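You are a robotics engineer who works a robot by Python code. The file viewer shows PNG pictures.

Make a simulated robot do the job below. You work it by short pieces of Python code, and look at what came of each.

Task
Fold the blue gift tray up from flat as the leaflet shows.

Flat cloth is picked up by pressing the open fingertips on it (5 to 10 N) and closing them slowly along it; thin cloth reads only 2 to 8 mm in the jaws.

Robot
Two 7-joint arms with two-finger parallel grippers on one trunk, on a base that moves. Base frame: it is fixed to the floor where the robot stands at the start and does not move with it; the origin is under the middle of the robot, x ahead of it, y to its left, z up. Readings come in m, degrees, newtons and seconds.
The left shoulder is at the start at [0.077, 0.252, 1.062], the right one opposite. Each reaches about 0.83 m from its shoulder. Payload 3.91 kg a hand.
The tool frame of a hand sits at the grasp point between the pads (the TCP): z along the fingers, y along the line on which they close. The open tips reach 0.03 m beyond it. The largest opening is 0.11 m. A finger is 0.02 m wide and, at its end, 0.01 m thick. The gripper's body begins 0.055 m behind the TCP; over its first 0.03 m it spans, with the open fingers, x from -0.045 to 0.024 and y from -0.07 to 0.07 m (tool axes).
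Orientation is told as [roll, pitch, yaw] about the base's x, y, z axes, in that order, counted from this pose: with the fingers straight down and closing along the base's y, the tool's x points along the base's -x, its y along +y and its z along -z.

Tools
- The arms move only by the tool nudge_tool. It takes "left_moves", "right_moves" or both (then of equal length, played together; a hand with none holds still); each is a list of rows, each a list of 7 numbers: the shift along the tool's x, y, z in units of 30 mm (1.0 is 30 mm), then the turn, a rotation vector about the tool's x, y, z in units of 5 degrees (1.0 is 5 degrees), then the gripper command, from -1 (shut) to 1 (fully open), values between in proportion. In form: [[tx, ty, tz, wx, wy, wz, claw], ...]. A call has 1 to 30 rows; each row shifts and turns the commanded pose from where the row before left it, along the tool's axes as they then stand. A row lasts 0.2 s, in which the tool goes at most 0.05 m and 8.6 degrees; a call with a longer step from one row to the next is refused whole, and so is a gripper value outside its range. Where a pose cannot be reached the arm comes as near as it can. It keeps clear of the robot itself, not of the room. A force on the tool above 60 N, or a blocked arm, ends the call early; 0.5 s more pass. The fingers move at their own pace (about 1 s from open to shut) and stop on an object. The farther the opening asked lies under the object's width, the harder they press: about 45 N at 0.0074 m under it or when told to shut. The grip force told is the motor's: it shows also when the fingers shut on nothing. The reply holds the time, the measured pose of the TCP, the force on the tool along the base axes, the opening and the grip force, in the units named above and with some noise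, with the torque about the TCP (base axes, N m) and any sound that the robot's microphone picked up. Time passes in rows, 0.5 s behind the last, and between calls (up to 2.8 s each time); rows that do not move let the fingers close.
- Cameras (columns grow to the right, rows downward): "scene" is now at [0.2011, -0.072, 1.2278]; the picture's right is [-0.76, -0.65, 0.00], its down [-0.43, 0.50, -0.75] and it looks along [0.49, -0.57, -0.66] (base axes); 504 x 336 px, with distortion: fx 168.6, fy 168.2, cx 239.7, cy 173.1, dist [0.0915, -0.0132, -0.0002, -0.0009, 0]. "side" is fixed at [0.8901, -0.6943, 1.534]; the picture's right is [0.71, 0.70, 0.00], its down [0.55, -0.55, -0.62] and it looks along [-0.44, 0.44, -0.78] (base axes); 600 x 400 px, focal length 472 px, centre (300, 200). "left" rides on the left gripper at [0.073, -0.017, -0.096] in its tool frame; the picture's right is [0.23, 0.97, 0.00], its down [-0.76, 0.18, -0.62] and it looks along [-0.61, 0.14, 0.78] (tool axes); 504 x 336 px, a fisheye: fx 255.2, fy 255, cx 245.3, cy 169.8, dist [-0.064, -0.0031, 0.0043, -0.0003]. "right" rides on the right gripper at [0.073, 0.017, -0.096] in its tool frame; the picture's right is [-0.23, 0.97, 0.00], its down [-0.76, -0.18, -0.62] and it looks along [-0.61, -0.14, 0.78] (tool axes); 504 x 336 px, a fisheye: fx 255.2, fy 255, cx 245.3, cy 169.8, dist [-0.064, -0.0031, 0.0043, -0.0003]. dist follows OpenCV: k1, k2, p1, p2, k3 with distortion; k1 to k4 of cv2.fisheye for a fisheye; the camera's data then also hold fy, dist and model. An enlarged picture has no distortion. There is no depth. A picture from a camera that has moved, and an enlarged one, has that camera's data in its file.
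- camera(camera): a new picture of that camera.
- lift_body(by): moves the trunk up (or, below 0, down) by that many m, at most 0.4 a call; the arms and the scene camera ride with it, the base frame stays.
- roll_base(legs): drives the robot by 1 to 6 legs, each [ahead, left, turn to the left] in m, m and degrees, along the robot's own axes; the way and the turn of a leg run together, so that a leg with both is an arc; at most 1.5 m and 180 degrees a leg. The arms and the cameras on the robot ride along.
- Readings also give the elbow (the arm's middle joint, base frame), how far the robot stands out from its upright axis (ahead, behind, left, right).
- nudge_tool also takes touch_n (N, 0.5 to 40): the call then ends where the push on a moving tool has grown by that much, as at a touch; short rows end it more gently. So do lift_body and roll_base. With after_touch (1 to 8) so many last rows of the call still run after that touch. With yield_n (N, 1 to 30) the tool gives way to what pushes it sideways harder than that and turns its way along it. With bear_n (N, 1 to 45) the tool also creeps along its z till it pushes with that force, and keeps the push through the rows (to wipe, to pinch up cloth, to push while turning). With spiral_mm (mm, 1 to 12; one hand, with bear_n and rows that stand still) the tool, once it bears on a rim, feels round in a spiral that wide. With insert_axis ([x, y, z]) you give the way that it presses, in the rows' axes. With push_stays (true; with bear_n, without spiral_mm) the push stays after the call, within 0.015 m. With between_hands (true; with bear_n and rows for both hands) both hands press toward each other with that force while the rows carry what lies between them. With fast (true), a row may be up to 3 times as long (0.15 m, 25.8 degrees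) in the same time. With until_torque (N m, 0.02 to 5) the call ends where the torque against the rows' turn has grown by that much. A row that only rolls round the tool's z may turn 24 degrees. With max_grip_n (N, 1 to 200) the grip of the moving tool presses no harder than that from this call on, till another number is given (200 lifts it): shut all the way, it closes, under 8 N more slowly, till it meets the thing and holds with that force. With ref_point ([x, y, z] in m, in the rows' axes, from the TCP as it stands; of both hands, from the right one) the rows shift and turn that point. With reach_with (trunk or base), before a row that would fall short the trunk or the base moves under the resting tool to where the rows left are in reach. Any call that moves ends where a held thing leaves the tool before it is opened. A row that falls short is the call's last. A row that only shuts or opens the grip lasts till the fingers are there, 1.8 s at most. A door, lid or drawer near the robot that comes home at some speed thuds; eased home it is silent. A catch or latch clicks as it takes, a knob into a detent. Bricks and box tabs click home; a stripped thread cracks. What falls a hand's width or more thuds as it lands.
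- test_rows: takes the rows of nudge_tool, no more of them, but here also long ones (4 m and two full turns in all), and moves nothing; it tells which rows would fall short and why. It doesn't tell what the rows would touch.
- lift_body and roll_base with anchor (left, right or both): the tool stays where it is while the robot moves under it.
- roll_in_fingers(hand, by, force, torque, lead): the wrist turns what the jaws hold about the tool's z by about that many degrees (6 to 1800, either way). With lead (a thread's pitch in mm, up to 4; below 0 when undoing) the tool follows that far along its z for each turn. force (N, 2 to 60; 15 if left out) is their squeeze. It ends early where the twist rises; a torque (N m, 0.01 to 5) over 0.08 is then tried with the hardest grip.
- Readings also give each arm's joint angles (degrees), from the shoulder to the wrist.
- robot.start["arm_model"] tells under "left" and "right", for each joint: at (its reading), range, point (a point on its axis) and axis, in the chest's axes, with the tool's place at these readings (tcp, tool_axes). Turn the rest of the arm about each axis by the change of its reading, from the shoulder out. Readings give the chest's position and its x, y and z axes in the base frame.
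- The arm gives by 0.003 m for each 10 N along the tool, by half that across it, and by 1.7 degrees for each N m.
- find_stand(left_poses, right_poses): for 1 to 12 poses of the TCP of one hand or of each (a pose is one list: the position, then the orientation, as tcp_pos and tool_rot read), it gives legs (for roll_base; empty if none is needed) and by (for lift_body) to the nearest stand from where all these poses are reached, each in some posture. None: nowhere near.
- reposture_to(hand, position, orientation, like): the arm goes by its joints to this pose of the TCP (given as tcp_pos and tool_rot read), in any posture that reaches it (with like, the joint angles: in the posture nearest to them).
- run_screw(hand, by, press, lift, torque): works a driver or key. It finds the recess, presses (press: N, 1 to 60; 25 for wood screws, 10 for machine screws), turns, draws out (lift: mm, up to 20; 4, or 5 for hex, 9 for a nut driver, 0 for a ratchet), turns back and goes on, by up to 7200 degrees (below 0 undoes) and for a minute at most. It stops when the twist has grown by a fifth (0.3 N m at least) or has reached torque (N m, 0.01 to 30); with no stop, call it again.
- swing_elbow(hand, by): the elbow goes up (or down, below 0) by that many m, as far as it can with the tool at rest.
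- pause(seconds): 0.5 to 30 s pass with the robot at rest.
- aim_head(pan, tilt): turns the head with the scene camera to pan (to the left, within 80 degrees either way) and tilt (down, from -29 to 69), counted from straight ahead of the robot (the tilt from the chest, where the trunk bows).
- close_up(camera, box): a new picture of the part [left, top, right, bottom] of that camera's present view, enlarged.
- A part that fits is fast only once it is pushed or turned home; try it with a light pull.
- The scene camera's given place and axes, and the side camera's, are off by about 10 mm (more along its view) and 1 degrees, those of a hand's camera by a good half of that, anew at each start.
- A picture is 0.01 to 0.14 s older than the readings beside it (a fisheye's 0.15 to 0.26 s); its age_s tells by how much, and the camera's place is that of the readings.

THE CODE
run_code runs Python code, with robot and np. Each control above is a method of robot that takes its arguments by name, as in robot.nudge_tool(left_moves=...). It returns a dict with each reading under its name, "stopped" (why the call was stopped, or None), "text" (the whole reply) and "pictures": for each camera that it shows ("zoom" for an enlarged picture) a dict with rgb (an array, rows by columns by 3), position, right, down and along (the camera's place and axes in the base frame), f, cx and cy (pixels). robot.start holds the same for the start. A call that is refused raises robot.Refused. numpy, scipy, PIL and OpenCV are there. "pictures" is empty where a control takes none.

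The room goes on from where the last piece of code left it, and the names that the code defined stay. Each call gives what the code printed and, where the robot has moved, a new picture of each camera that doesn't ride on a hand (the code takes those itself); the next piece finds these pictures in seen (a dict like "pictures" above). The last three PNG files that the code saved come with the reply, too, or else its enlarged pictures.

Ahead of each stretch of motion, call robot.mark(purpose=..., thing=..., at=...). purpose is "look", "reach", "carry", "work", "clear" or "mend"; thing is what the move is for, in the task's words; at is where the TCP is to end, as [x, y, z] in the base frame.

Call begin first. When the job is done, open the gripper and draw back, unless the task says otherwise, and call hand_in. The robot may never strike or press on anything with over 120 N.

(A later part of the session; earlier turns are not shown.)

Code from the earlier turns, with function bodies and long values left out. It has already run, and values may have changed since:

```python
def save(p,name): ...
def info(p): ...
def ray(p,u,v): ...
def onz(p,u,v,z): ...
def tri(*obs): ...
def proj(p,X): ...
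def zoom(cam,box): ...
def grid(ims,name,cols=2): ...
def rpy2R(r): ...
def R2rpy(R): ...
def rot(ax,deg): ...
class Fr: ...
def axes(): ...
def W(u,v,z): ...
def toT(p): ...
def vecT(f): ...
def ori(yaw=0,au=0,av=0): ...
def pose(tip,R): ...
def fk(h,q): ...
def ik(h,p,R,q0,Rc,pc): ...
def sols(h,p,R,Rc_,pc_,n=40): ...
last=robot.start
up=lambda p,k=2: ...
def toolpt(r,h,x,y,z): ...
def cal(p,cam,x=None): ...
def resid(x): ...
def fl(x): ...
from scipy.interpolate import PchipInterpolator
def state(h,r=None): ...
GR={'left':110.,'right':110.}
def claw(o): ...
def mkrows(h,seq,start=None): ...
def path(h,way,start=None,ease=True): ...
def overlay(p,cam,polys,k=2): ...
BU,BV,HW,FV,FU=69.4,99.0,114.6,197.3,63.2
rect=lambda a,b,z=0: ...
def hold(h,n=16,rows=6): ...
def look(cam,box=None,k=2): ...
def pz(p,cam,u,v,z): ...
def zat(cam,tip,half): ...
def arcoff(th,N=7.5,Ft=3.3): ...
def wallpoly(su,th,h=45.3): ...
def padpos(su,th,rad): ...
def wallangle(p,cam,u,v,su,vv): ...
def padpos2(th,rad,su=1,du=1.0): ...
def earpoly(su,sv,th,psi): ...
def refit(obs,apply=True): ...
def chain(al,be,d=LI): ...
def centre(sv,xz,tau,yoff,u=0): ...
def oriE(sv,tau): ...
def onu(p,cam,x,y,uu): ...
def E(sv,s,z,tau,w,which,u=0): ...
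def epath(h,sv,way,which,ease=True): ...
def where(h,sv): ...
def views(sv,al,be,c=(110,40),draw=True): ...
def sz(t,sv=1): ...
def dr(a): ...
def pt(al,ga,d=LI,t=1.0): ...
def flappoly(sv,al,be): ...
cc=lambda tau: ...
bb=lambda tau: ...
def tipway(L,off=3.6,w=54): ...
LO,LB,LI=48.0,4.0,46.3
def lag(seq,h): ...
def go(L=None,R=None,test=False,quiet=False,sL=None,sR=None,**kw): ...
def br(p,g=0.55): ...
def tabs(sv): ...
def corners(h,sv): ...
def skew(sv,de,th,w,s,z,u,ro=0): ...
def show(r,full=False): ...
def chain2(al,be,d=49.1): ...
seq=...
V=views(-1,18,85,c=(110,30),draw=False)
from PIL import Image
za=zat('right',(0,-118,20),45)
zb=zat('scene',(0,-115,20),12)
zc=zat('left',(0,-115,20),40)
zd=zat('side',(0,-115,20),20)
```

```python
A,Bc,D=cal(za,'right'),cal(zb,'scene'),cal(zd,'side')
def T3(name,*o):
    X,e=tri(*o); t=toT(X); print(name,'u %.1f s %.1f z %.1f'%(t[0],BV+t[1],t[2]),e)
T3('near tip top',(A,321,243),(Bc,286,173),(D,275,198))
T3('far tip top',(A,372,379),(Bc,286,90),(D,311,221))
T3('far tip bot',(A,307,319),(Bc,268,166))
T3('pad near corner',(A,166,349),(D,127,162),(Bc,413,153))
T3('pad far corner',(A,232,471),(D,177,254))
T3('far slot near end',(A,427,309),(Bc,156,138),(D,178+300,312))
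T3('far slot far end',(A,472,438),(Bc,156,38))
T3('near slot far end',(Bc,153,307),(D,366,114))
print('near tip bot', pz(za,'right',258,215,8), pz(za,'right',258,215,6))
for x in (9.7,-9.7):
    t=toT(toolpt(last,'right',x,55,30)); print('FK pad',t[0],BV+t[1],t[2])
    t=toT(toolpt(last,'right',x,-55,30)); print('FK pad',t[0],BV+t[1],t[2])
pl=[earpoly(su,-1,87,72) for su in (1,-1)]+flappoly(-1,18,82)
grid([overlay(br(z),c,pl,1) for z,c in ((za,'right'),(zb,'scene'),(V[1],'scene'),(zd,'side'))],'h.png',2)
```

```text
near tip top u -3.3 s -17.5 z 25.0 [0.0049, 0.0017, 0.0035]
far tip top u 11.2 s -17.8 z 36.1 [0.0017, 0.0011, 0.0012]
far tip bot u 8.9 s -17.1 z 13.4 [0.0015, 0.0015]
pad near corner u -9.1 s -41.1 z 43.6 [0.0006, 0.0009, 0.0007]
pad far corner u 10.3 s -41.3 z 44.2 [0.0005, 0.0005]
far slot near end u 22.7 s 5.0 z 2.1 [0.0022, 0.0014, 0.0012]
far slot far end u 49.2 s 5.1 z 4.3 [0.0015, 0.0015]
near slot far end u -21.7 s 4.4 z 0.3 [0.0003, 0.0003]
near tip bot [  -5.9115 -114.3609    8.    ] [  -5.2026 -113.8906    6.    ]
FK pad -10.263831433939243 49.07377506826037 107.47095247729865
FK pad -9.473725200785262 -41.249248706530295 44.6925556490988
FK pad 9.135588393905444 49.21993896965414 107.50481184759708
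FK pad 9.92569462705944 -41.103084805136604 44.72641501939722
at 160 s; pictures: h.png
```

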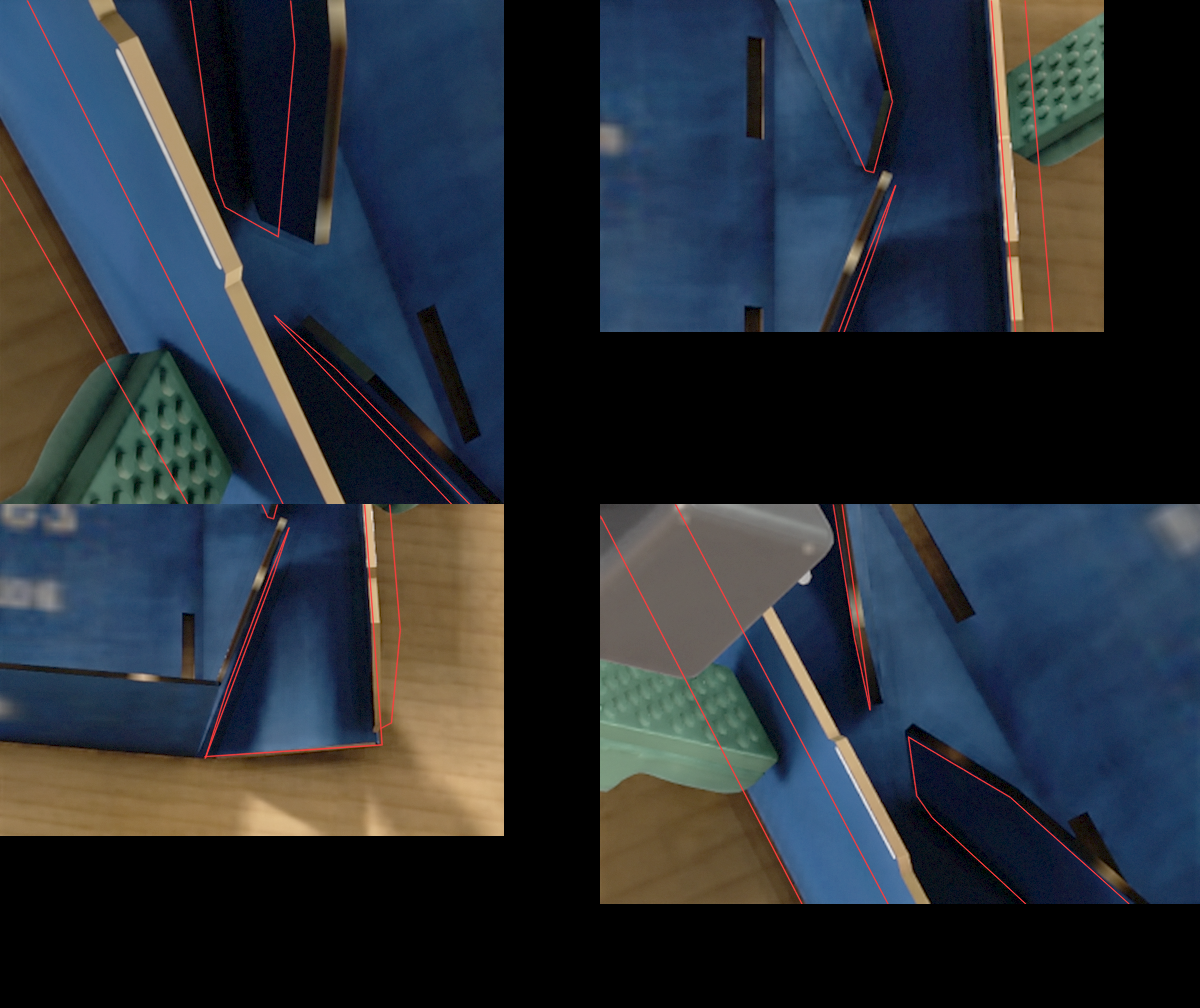

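```python
T3('near tip top',(A,321,243),(Bc,286,173))
T3('near tip top',(A,321,243),(Bc,286,173),(D,258,125))
T3('near tip bot',(A,258,215),(D,277,197))
T3('far tip top',(A,372,379),(D,311,221))
T3('far tip bot',(A,307,319),(D,314,285))
z1=zat('scene',(0,-150,62),16); z2=zat('scene',(0,-62,125),16); z3=zat('side',(0,-150,62),26); z4=zat('right',(0,-135,50),75)
def fpoly(h,y,sg):
    P=lambda x,yy,z: toT(toolpt(last,h,x,yy,z))
    return [[P(9.7,y,-30),P(9.7,y,30),P(9.7,y+sg*10,30),P(9.7,y+sg*10,-30)],[P(-9.7,y,-30),P(-9.7,y,30),P(-9.7,y+sg*10,30),P(-9.7,y+sg*10,-30)]]
pl=fpoly('right',55,1)+fpoly('right',-55,-1)
grid([overlay(br(z),c,pl,1) for z,c in ((z1,'scene'),(z2,'scene'),(z3,'side'),(z4,'right'))],'h.png',2)
```

```text
near tip top u -10.0 s -16.5 z 36.2 [0.0012, 0.0012]
near tip top u -9.7 s -17.3 z 35.5 [0.0018, 0.0008, 0.0016]
near tip bot u -7.8 s -17.6 z 13.4 [0.0009, 0.0009]
far tip top u 11.8 s -18.0 z 37.6 [0.0012, 0.0012]
far tip bot u 10.2 s -18.2 z 13.5 [0.002, 0.002]
at 160 s; pictures: h.png
```

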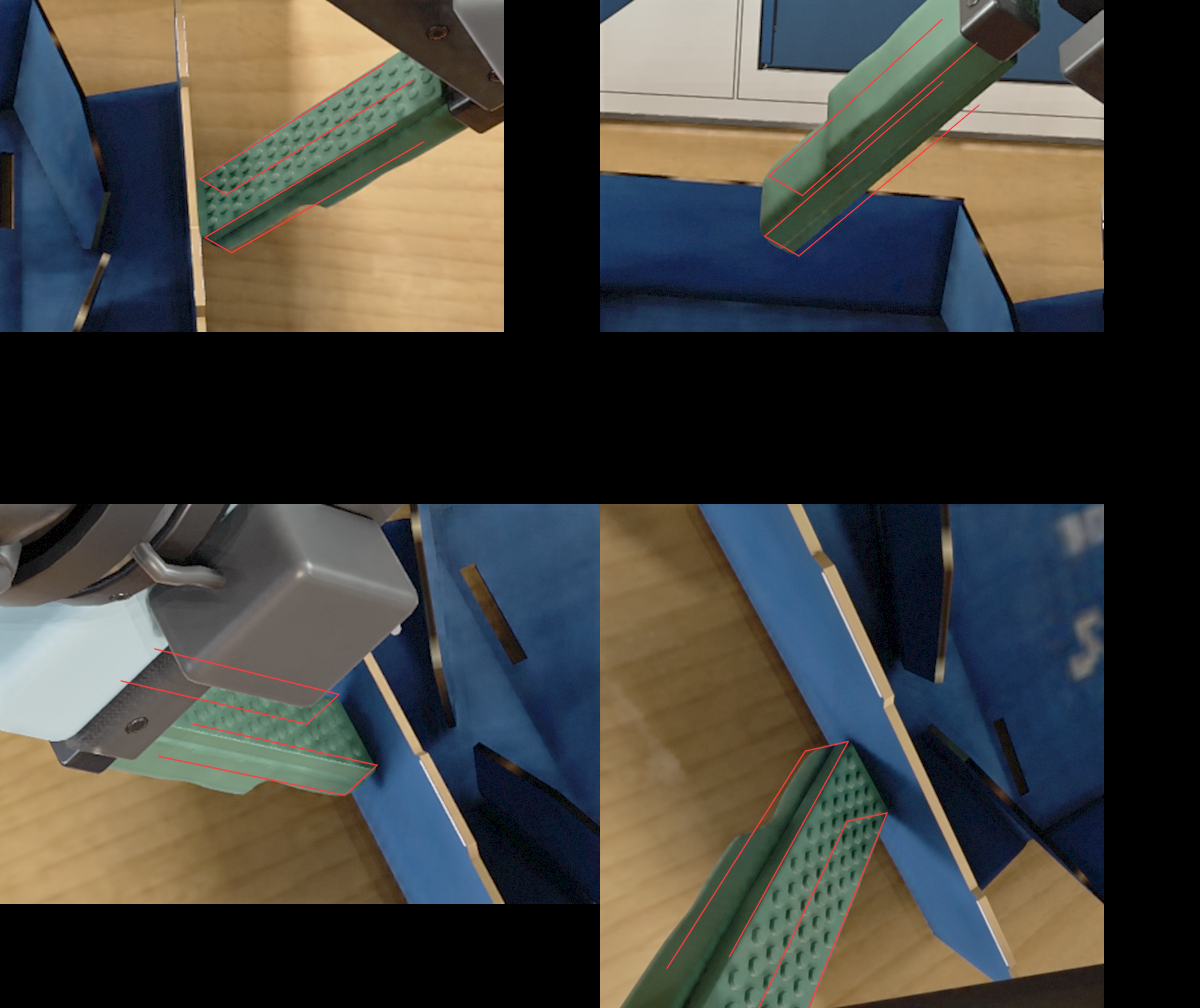

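```python
def EP(s,z,tau,w,ro,u,which=1):
    t,R,w=E(-1,s,z,tau,w,which,u); return t,R@rot([0,1,0],-ro),w
def ppath(y0,way,which=1):
    ts=[0]; Y=[list(y0)]
    for n,*y in way: ts.append(ts[-1]+n); Y.append(y)
    Y=np.array(Y,float); f=PchipInterpolator([-1]+ts+[ts[-1]+1],np.vstack([Y[0],Y,Y[-1]]))
    return [EP(*f(k),which) for k in range(1,ts[-1]+1)]
where('right',-1); print(GR)
y0=(-41.1,44.8,35,110,0,0.2)
seq=ppath(y0,[(7,-63,41,14,33,30,6),(5,-64.3,14.8,10,33,35,7)])
for t,R,w in seq:
    X,Y,Z=[vecT(R[:,i]) for i in range(3)]
    c=lambda y,x: (lambda q:(round(q[0]),round(BV+q[1]),round(q[2])))(t+y*Y+x*X)
    print(round(w),'outer',c(w/2,9.7),c(w/2,-9.7),'inner back',c(-w/2-10,9.7),c(-w/2-10,-9.7))
seqR=lag(seq,'right')
go(R=seqR,test=True)
print(np.abs(np.array(mkrows('right',seqR))).max(0))
```

```text
outer pad edge (s,z) [-41.1, 44.8] inner [49.1, 107.4] tau 34.8 w 109.8
{'left': 30.0, 'right': 110}
106 outer (-9, 46, 104) (10, 45, 104) inner back (-9, -50, 39) (10, -51, 39)
95 outer (-8, 36, 93) (11, 35, 95) inner back (-8, -53, 39) (11, -54, 40)
80 outer (-7, 22, 79) (12, 20, 83) inner back (-7, -57, 38) (12, -59, 41)
63 outer (-6, 5, 66) (13, 3, 71) inner back (-6, -62, 37) (13, -64, 42)
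48 outer (-4, -11, 55) (13, -14, 62) inner back (-4, -66, 36) (13, -69, 43)
37 outer (-3, -24, 48) (14, -27, 57) inner back (-3, -70, 35) (14, -72, 43)
33 outer (-2, -30, 44) (14, -32, 54) inner back (-2, -72, 34) (14, -74, 43)
33 outer (-2, -30, 40) (15, -32, 50) inner back (-2, -72, 30) (15, -74, 40)
33 outer (-2, -30, 33) (15, -33, 43) inner back (-2, -73, 24) (15, -75, 34)
33 outer (-1, -31, 24) (15, -33, 35) inner back (-1, -73, 16) (15, -75, 27)
33 outer (-1, -31, 18) (15, -33, 29) inner back (-1, -73, 10) (15, -75, 21)
33 outer (-1, -31, 15) (15, -33, 26) inner back (-1, -73, 8) (15, -75, 19)
every row is in reach
[0.1498 0.3492 0.2157 0.8107 1.1997 0.2813 1.    ]
at 160 s; pictures: scene, side
```

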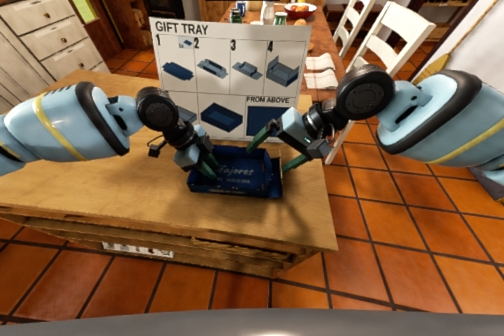

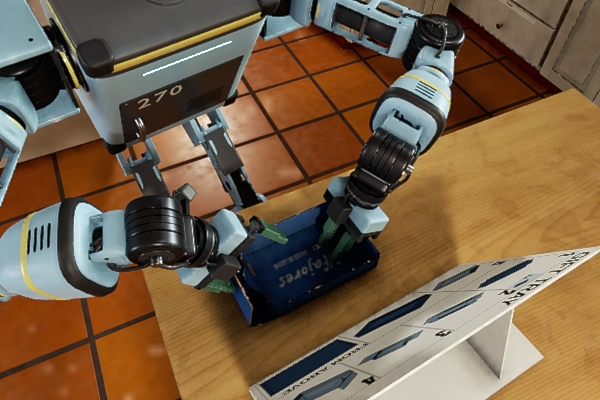

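```python
y1=(-63,37,13,33,32,6.5)
seq=ppath(y0,[(8,*y1)])
robot.mark(purpose='reach',thing='right ears and end wall of the gift tray',at=pose(*EP(-64.3,14.8,10,33,35,7)[:2])[:3])
last=go(R=lag(seq,'right')); sR=seq[-1]
def cornersR():
    w=last['right_opening']*1000
    for n,y in (('inner back',w/2+10),('inner pad',w/2),('outer pad',-w/2),('outer back',-w/2-10)):
        print(n,[fl(np.round([t[0],BV+t[1],t[2]],1)) for t in (toT(toolpt(last,'right',x,y,30)) for x in (9.7,-9.7))])
cornersR()
def look(c=(115,30)):
    zs=[zat('right',(0,-c[0],c[1]),90),zat('scene',(0,-c[0],c[1]),20),zat('side',(0,-c[0],c[1]),36),zat('scene',(-60,-c[0],c[1]),17)]
    grid([br(z,0.7) for z in zs],'h.png',2); return zs
V=look()
```

```text
t=162.4 stop=None
 l tip [ 0.9 43.9  4.9] rpy [0.1, -25.4, -105.9] F [-2.9  1.9 22.2] M [-0.01  0.17 -0.07] open 0.0309 g 0.4 q [110, 35, -84, 99, 94, -69, -35]
 r tip [   4.4 -145.1   39.1] rpy [15.5, -30.8, -23.9] F [0.6 0.8 0. ] M [-0.01  0.02 -0.02] open 0.033 g 0.1 q [109, 44, -84, 130, 48, -82, 96]
  | right joints allow a turn about the tool's z of: [120.0, -310.0]
inner back [[-3.8, -19.1, 40.2], [12.7, -21.5, 50.2]]
inner pad [[-3.8, -28.9, 37.9], [12.6, -31.3, 47.9]]
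outer pad [[-3.9, -61.0, 30.3], [12.5, -63.4, 40.3]]
outer back [[-4.0, -70.7, 28.1], [12.5, -73.1, 38.0]]
at 162 s; pictures: scene, side, h.png
```

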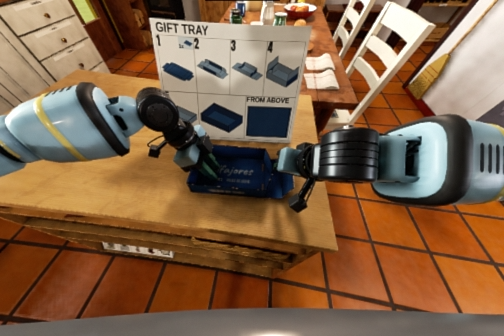

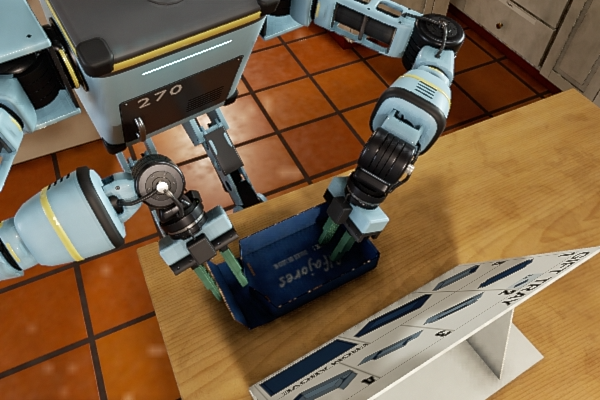

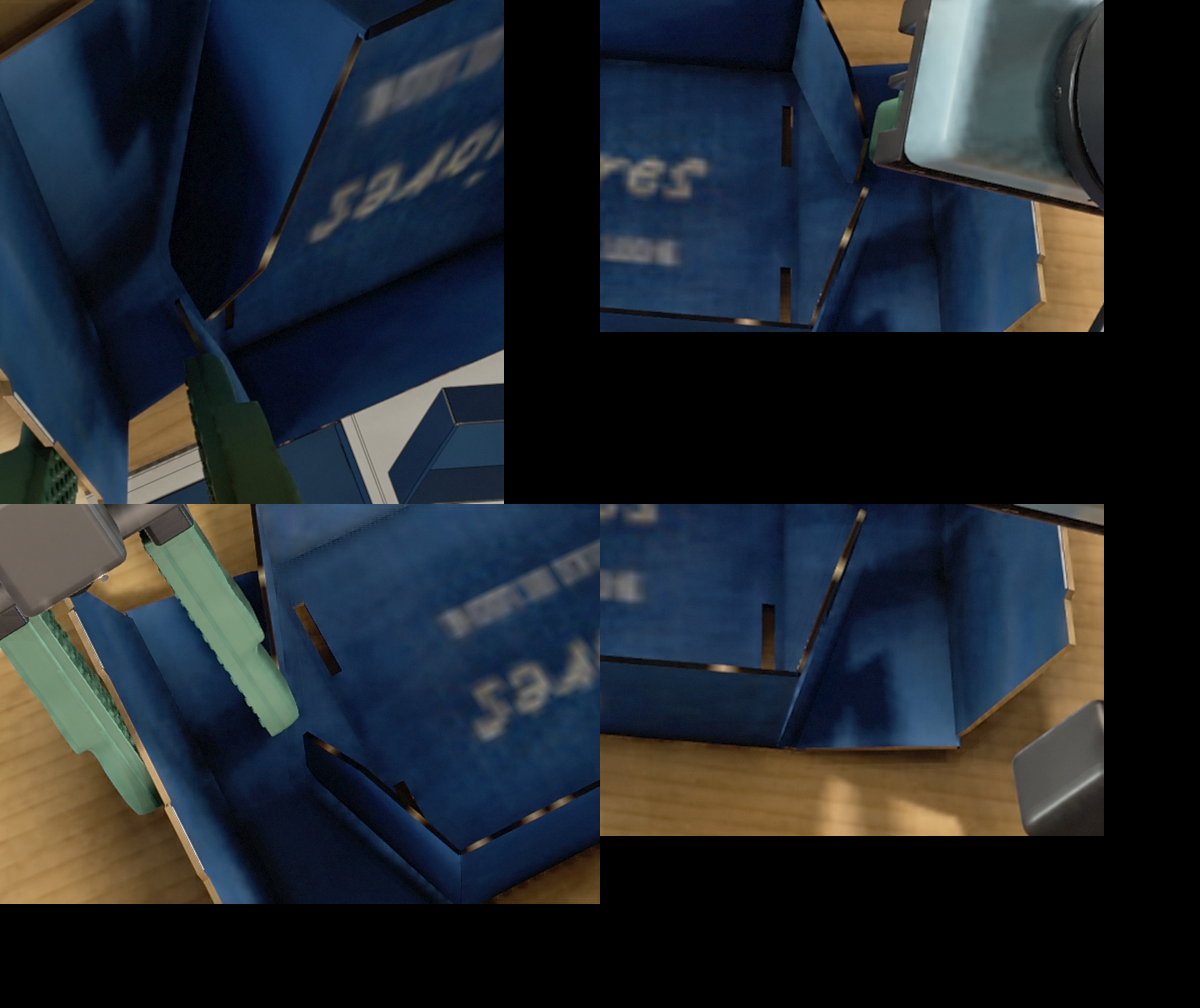

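```python
A,Bc,D,B2=cal(V[0],'right'),cal(V[1],'scene'),cal(V[2],'side'),cal(V[3],'scene')
T3('far tip top',(D,306,231),(Bc,264,140))
T3('far tip bot',(A,178,300),(D,308,270),(Bc,257,182))
T3('near tip top',(A,211,318),(Bc,265,188))
T3('near tip bot',(A,171,262),(D,277,168))
for n,x,y in (('crease',180,243),('B',359,244),('tip',474,140)):
    t=onu(V[3],'scene',x,y,-68); print(n,sz(t,-1))
print(sz(onu(V[3],'scene',474,140,-63),-1))
pl=[earpoly(su,-1,86,72) for su in (1,-1)]+flappoly(-1,8,55)+fpoly('right',16.5,1)+fpoly('right',-16.5,-1)
grid([overlay(br(z),c,pl,1) for z,c in zip(V,('right','scene','side','scene'))],'h.png',2)
```

```text
far tip top u 10.9 s -18.4 z 33.6 [0.0006, 0.0006]
far tip bot u 10.8 s -19.7 z 10.6 [0.0008, 0.0009, 0.0006]
near tip top u -9.8 s -18.0 z 35.6 [0.001, 0.001]
near tip bot u -18.2 s -19.4 z 22.7 [0.0036, 0.0036]
crease (np.float64(1.0), np.float64(-0.2))
B (np.float64(-46.6), np.float64(7.7))
tip (np.float64(-62.2), np.float64(64.5))
(np.float64(-64.9), np.float64(56.7))
at 162 s; pictures: h.png
```

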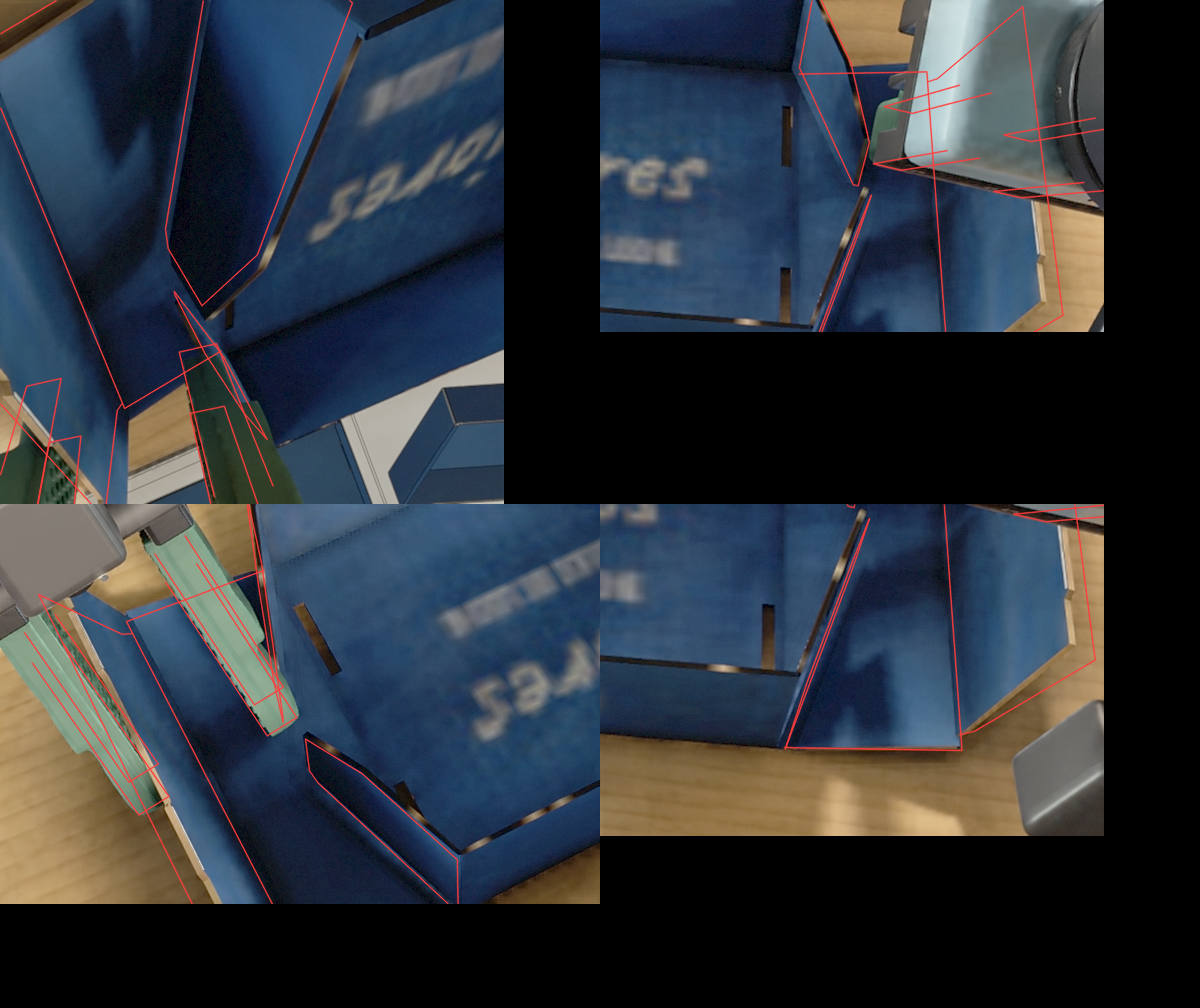

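```python
def cur():
    t,R,w=state('right'); Y=vecT(R[:,1]); tau=np.degrees(np.arctan2(Y[2],Y[1])); q=t-GR['right']/2*Y
    M=oriE(-1,tau).T@R; ro=-np.degrees(np.arctan2(M[0,2],M[2,2]))
    return (BV+q[1],q[2],tau,GR['right'],ro,t[0])
y=cur(); print(np.round(y,1))
way=[(3,-65.5,22,10.5,33,34.5,7),(2,-62,13.5,10,33,35,7.5),(2,-54,12.5,10,33,35,7.5),(2,-47,13,10,33,35,7.5),(2,-43.5,19,8.5,33,35,7.5),(2,-39.5,26,6,33,35,7.5),(2,-35.5,31,5,33,35,7.5)]
seq=ppath(y,way)
robot.mark(purpose='work',thing='right end wall of the gift tray, raised with the ears held in',at=pose(*seq[-1][:2])[:3])
last=go(R=seq,touch_n=12); sR=seq[-1]
cornersR(); V=look()
```

```text
[-62.2  35.3  13.3  33.   31.8   4.4]
t=166.0 stop=None
 l tip [ 1.  43.9  4.9] rpy [0.1, -25.4, -105.9] F [-2.1  2.5 22.1] M [ 0.02  0.19 -0.02] open 0.0309 g 0.4 q [110, 35, -84, 98, 94, -69, -35]
 r tip [   9.1 -119.4   32.8] rpy [5.7, -35.0, -19.0] F [-0.2 -3.8  1.5] M [-0.15 -0.04 -0.06] open 0.0332 g 1.7 q [110, 34, -88, 127, 44, -93, 98]
  | right joints allow a turn about the tool's z of: [110.0, -310.0]
inner back [[1.2, 6.6, 29.4], [17.0, 5.6, 40.5]]
inner pad [[1.2, -3.4, 28.6], [17.0, -4.3, 39.7]]
outer pad [[1.1, -36.5, 25.9], [17.0, -37.4, 37.0]]
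outer back [[1.1, -46.4, 25.1], [17.0, -47.4, 36.2]]
at 166 s; pictures: scene, side, h.png
```

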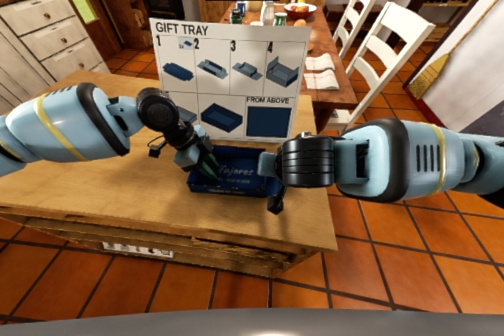

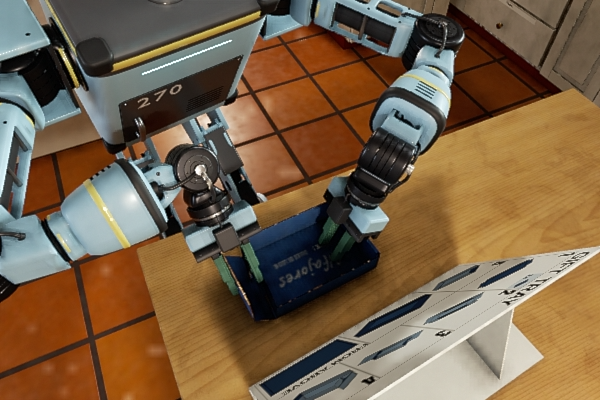

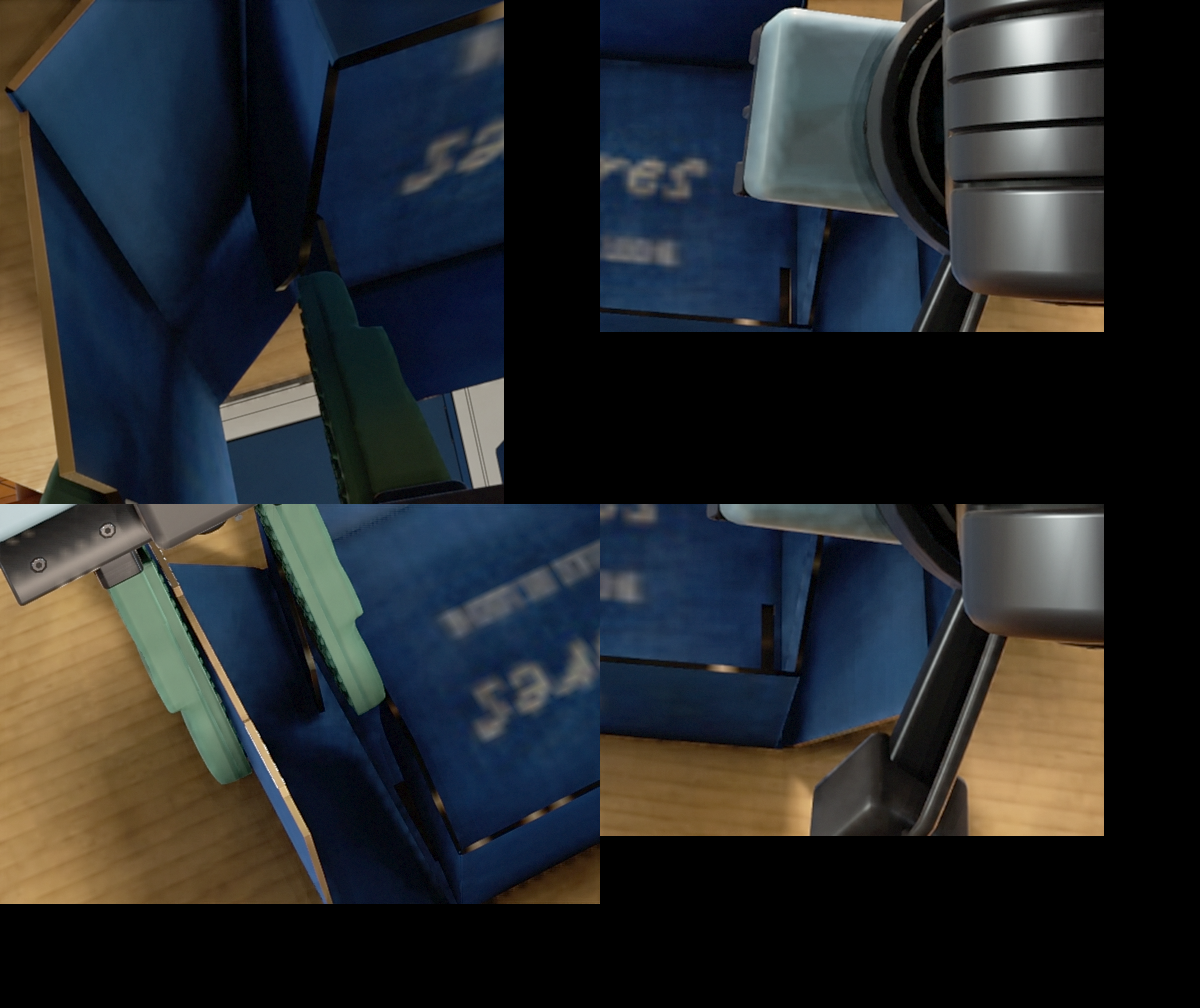

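```python
pl=[earpoly(1,-1,86,95),earpoly(-1,-1,86,83)]+flappoly(-1,40,47)
grid([overlay(br(z),c,pl,1) for z,c in zip(V,('right','scene','side','scene'))],'h.png',2)
print(np.round(cur(),1))
for al in (40,50,60,70,80,90,95,100):
    print(al,np.round(LO*dr(al),1),np.round(pt(al,al+42,LI+3,0),1))
```

```text
[-36.8  31.4   4.7  33.   35.1   9.1]
40 [-36.8  30.9] [-45.6  83.2]
50 [-30.9  36.8] [-30.4  89.8]
60 [-24.   41.6] [-14.4  93.7]
70 [-16.4  45.1] [ 2.1 94.8]
80 [-8.3 47.3] [18.6 93. ]
90 [-0. 48.] [34.4 88.4]
95 [ 4.2 47.8] [42. 85.]
100 [ 8.3 47.3] [49.2 81.1]
at 166 s; pictures: h.png
```

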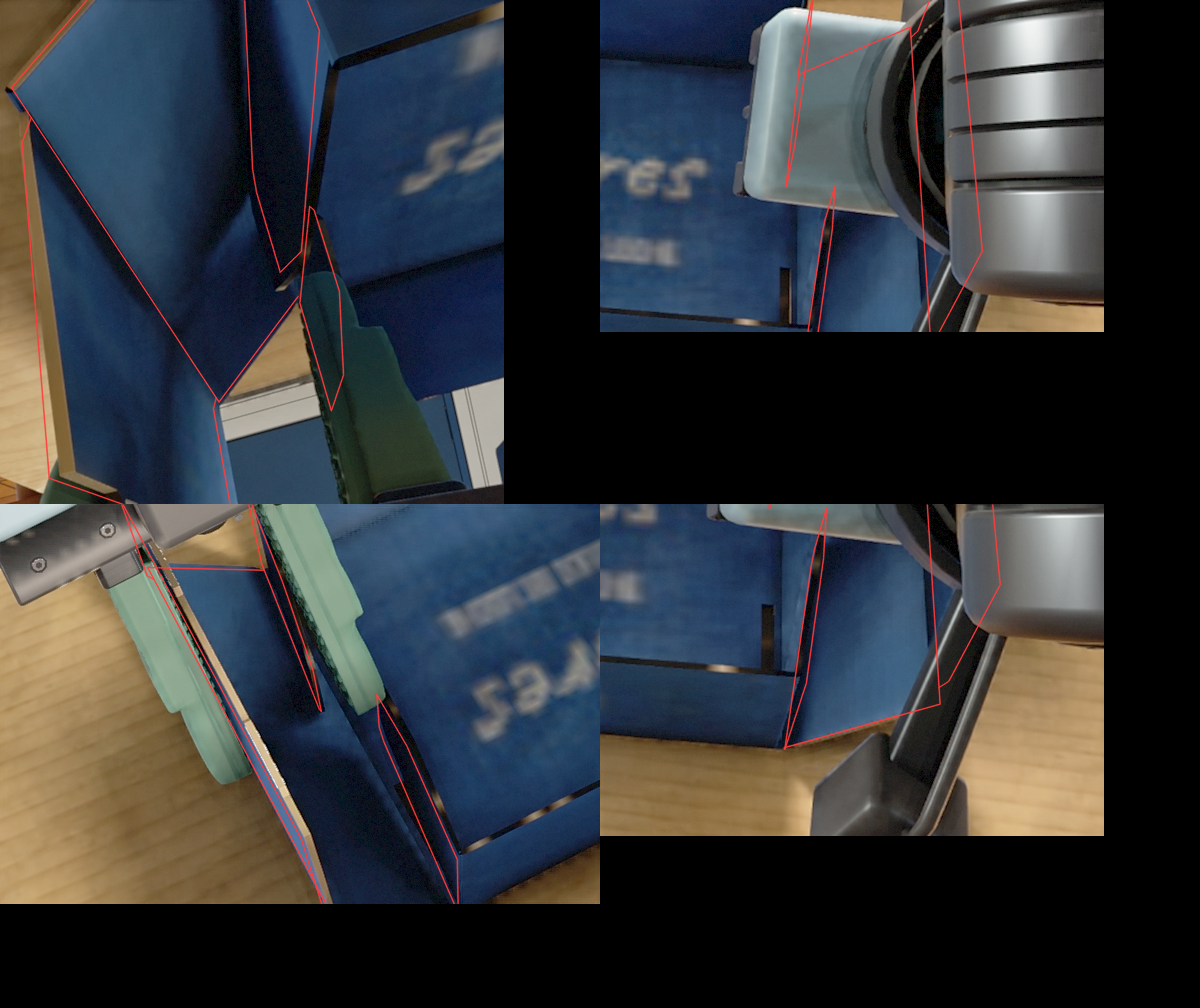

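```python
y=cur()
way=[(2,-31.5,33,11,37,29,7),(3,-21.5,36,24,48,17,3.5),(3,-11.5,39,37,58,7,1),(3,-3,40.5,49,62,1,0),(2,-0.5,41,54,62,0,0)]
seq=ppath(y,way)
go(R=seq,test=True); print(np.abs(np.array(mkrows('right',seq))).max(0))
robot.mark(purpose='work',thing='right end wall of the gift tray, raised upright',at=pose(*seq[-1][:2])[:3])
last=go(R=seq,touch_n=10); sR=seq[-1]
cornersR(); V=views(-1,90,50,c=(90,55))
```

```text
every row is in reach
[0.0651 0.1095 0.0725 0.8566 0.8404 0.4191 0.3752]
t=169.1 stop=None
 l tip [ 1.1 44.   4.9] rpy [0.1, -25.4, -105.9] F [-2.3  3.2 21.4] M [-0.01  0.18 -0.03] open 0.0309 g 0.1 q [110, 35, -84, 99, 94, -69, -35]
 r tip [  0.2 -82.1  66. ] rpy [54.0, 0.1, -15.5] F [ 0.1 -3.7 -0.9] M [-0.18 -0.01 -0.01] open 0.0618 g 2.2 q [92, 47, -63, 110, 101, -53, 55]
  | right joints allow a turn about the tool's z of: [120.0, -220.0]
inner back [[-9.5, 41.0, 99.1], [9.9, 41.0, 99.1]]
inner pad [[-9.5, 35.1, 91.0], [9.9, 35.1, 91.0]]
outer pad [[-9.5, -1.2, 41.0], [9.9, -1.2, 41.0]]
outer back [[-9.5, -7.1, 32.9], [9.9, -7.1, 32.9]]
at 169 s; pictures: scene, side, h.png
```

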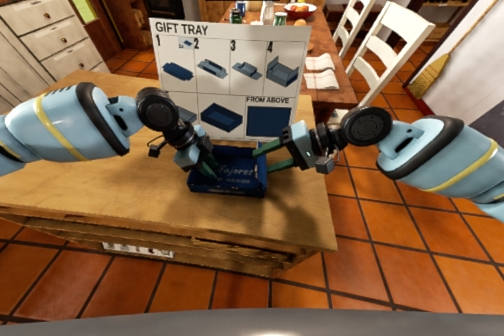

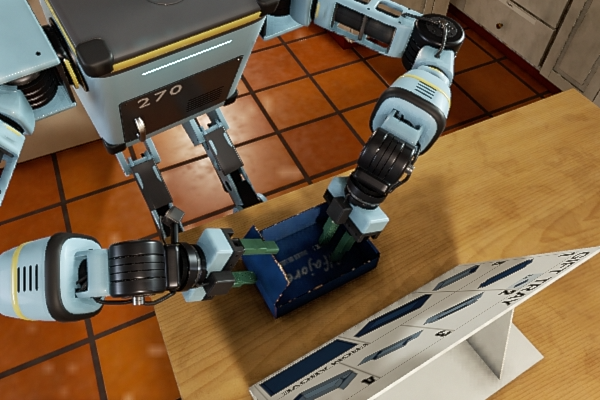

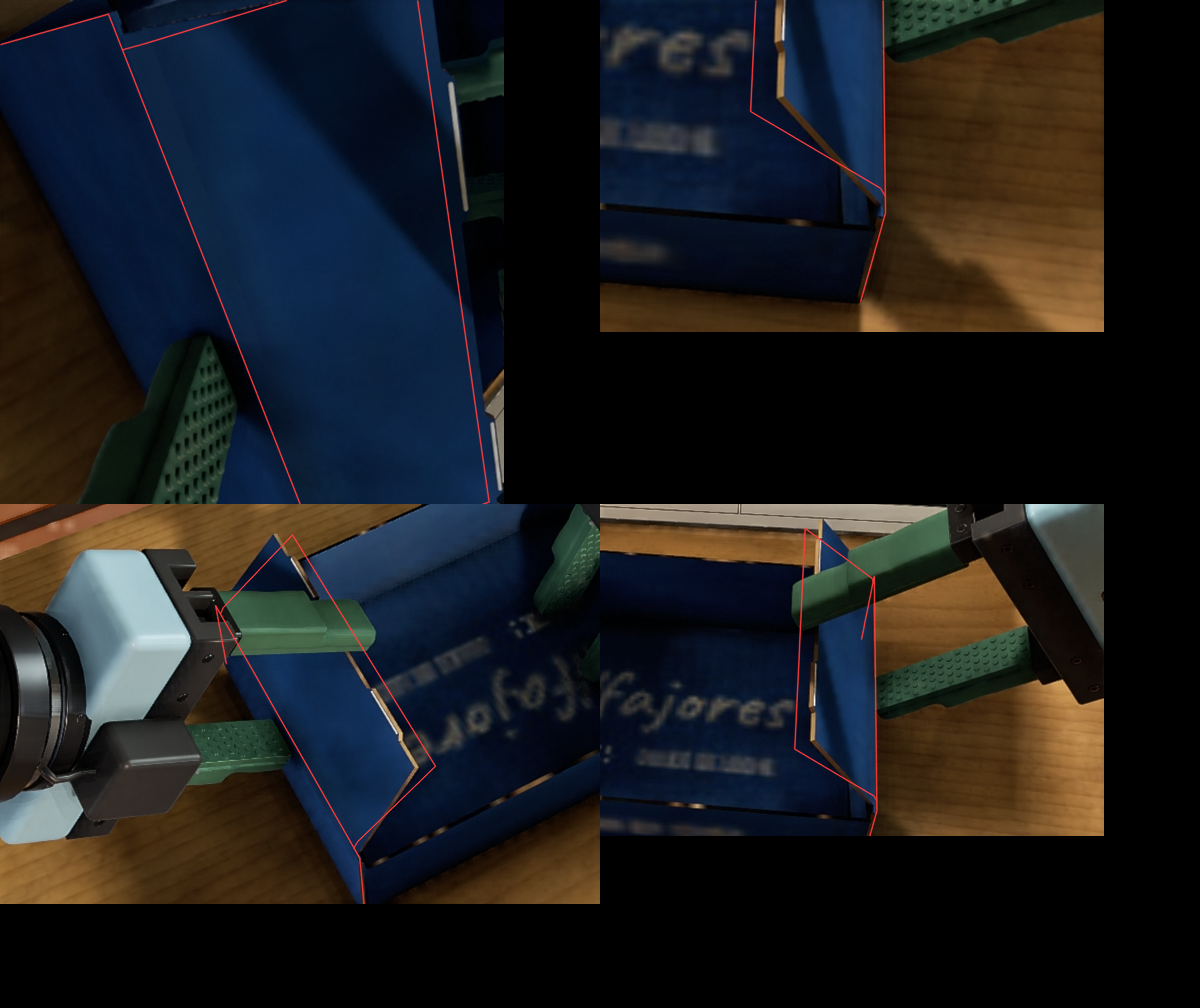

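```python
h2,s2,a,s=V
T3('far corner',(cal(a,'side'),418,263),(cal(s,'scene'),221,15))
T3('near corner',(cal(a,'side'),275,31),(cal(s,'scene'),212,236),(cal(s2,'scene'),179,97))
print(pt(90,130,LI,0))
def both(al,ga,d=39,do=41):
    P=pt(al,ga,d,-0.9); a_=np.radians(al); O=do*dr(al)+0.9*np.array([-np.sin(a_),-np.cos(a_)])
    q=P-O; return O[0],O[1],np.degrees(np.arctan2(q[1],q[0])),np.linalg.norm(q)
for al,ga in ((90,130),(86,140),(82,152),(79,165),(78,180)): print(al,ga,np.round(both(al,ga),1),np.round(pt(al,ga,39,-0.9),1))
y=cur(); print(np.round(y,1))
way=[(2,-0.7,41,60,59,0,0),(2,-0.7,41,61,50,0,0)]+[(n,*both(al,ga),0,0) for n,al,ga in ((1,90,130),(2,86,140),(2,82,152),(2,79,165),(3,78,180))]
seq=ppath(y,way)
go(R=lag(seq,'right'),test=True); print(np.abs(np.array(mkrows('right',seq))).max(0))
```

```text
far corner u 63.2 s 29.9 z 87.4 [0.0002, 0.0002]
near corner u -62.3 s 30.3 z 87.0 [0.0009, 0.0004, 0.0005]
[31.1291 87.2266]
90 130 [-0.9 41.  55.  48.9] [27.1 81.1]
86 140 [-3.8 40.8 47.3 47.8] [28.7 75.9]
82 152 [-6.6 40.5 37.6 46.2] [30.  68.6]
79 165 [-8.7 40.1 26.4 44.2] [30.9 59.7]
78 180 [-9.4 39.9 12.7 42. ] [31.5 49.2]
[-1.3 40.9 54.  62.  -0.2  0.2]
every row is in reach
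[0.0045 0.0899 0.0845 1.1959 0.0165 0.0019 0.2369]
at 169 s; pictures: scene, side
```

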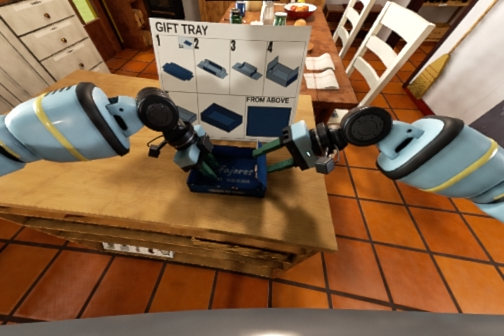

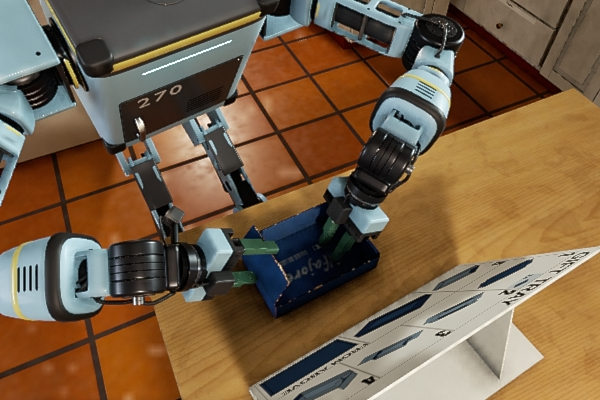

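```python
def both(al,ga,d=38.5,do=41):
    P=pt(al,ga,d,0.9); a_=np.radians(al); O=do*dr(al)+0.9*np.array([-np.sin(a_),-np.cos(a_)])
    q=P-O; return O[0],O[1],np.degrees(np.arctan2(q[1],q[0])),np.linalg.norm(q)
def quant(seq,h='right'):
    o=GR[h]; out=[]
    for i,(t,R,w) in enumerate(seq):
        nxt=seq[min(i+1,len(seq)-1)][2]
        if abs(w-o)>=3.2: o=w
        elif abs(nxt-o)>=3.2 and abs(w-o)>1.8: o=o+np.sign(w-o)*3.2
        out.append((t,R,o))
    return out
way=[(2,-0.7,41,61,59,0,0),(2,-0.7,41,62,49.5,0,0)]+[(n,*both(al,ga),0,0) for n,al,ga in ((1,90,129),(2,86,140),(2,82,152),(2,79,165),(3,78,180))]
seq=quant(ppath(y,way)); print([round(x[2],1) for x in seq])
robot.mark(purpose='work',thing='right inner wall of the gift tray, rolled over the ears',at=pose(*seq[-1][:2])[:3])
last=go(R=lag(seq,'right'),touch_n=12); sR=seq[-1]
cornersR(); V=views(-1,78,102,c=(90,45))
```

```text
[np.float64(62.0), np.float64(58.8), np.float64(54.0), np.float64(49.5), np.float64(49.5), np.float64(49.5), np.float64(49.5), np.float64(46.3), np.float64(46.3), np.float64(46.3), np.float64(46.3), np.float64(43.1), np.float64(43.1), np.float64(43.1)]
t=172.2 stop=None
 l tip [ 1.2 43.9  5. ] rpy [0.1, -25.6, -105.9] F [-1.6  3.1 22.2] M [-0.01  0.13 -0.02] open 0.0309 g 0.3 q [110, 35, -84, 99, 95, -69, -35]
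 r tip [  1.  -85.3  45.4] rpy [15.6, 0.0, -15.7] F [ 0.6 -0.   0.9] M [ 0.09 -0.02 -0.04] open 0.0434 g 0.6 q [112, 32, -79, 105, 87, -83, 77]
  | right joints allow a turn about the tool's z of: [90.0, -240.0]
inner back [[-8.7, 44.3, 54.0], [10.7, 44.2, 54.0]]
inner pad [[-8.7, 34.6, 51.3], [10.7, 34.6, 51.3]]
outer pad [[-8.7, -7.2, 39.6], [10.7, -7.2, 39.6]]
outer back [[-8.7, -16.8, 36.9], [10.7, -16.8, 36.9]]
at 172 s; pictures: scene, side, h.png
```

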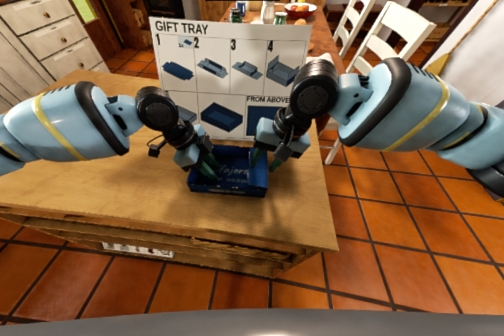

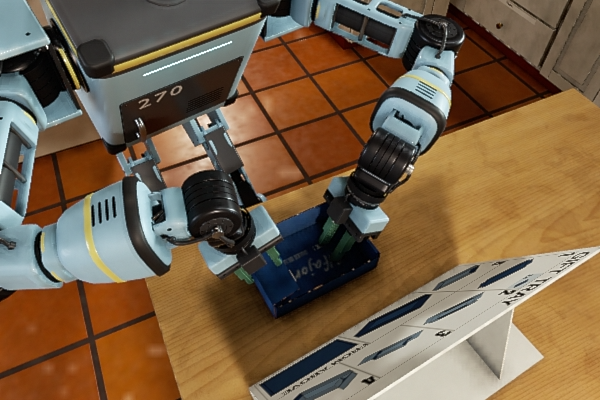

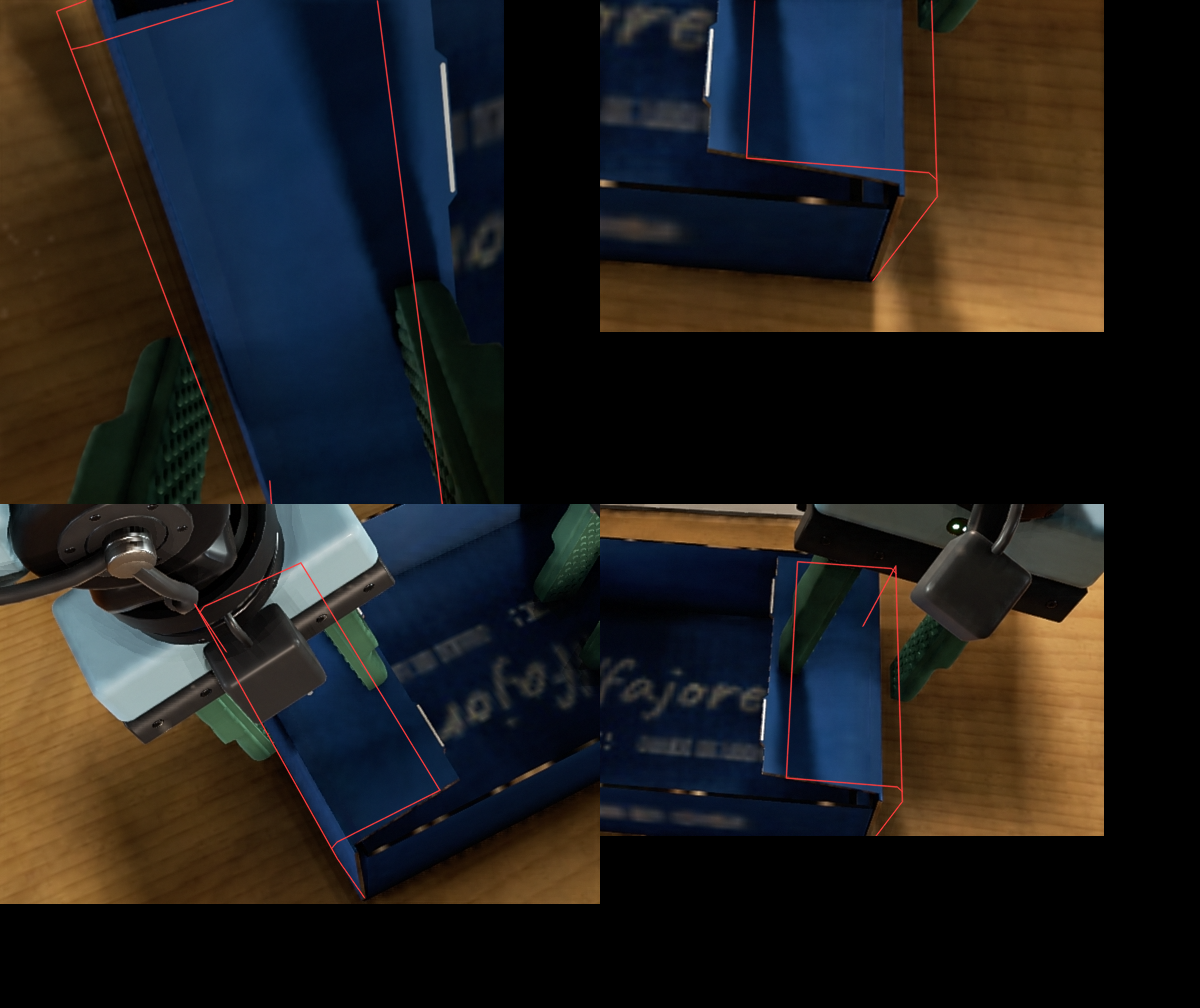

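```python
h2,s2,a,s=V
T3('far tip corner',(cal(a,'side'),458,275),(cal(s,'scene'),178,53))
T3('near tip corner',(cal(s2,'scene'),109,149),(cal(h2,'right'),431,0))
T3('far B',(cal(a,'side'),358,347),(cal(s,'scene'),283,66))
for n,x,y,uu in (('crease',272,280,-69),('B',303,194,-68),('tip',109,150,-63)): print(n,sz(onu(s2,'scene',x,y,uu),-1))
zs=[zat('scene',(-66,-95,45),7),zat('side',(66,-95,45),11),zat('right',(-60,-95,45),45),zat('left',(30,-95,30),40)]
grid([br(z) for z in zs],'h.png',2)
```

```text
far tip corner u 63.2 s 47.8 z 51.6 [0.0005, 0.0005]
near tip corner u -55.5 s 49.5 z 43.5 [0.0019, 0.0019]
far B u 67.7 s -2.6 z 44.1 [0.0019, 0.0019]
crease (np.float64(0.4), np.float64(2.0))
B (np.float64(-1.5), np.float64(46.7))
tip (np.float64(48.4), np.float64(52.2))
at 172 s; pictures: h.png
```

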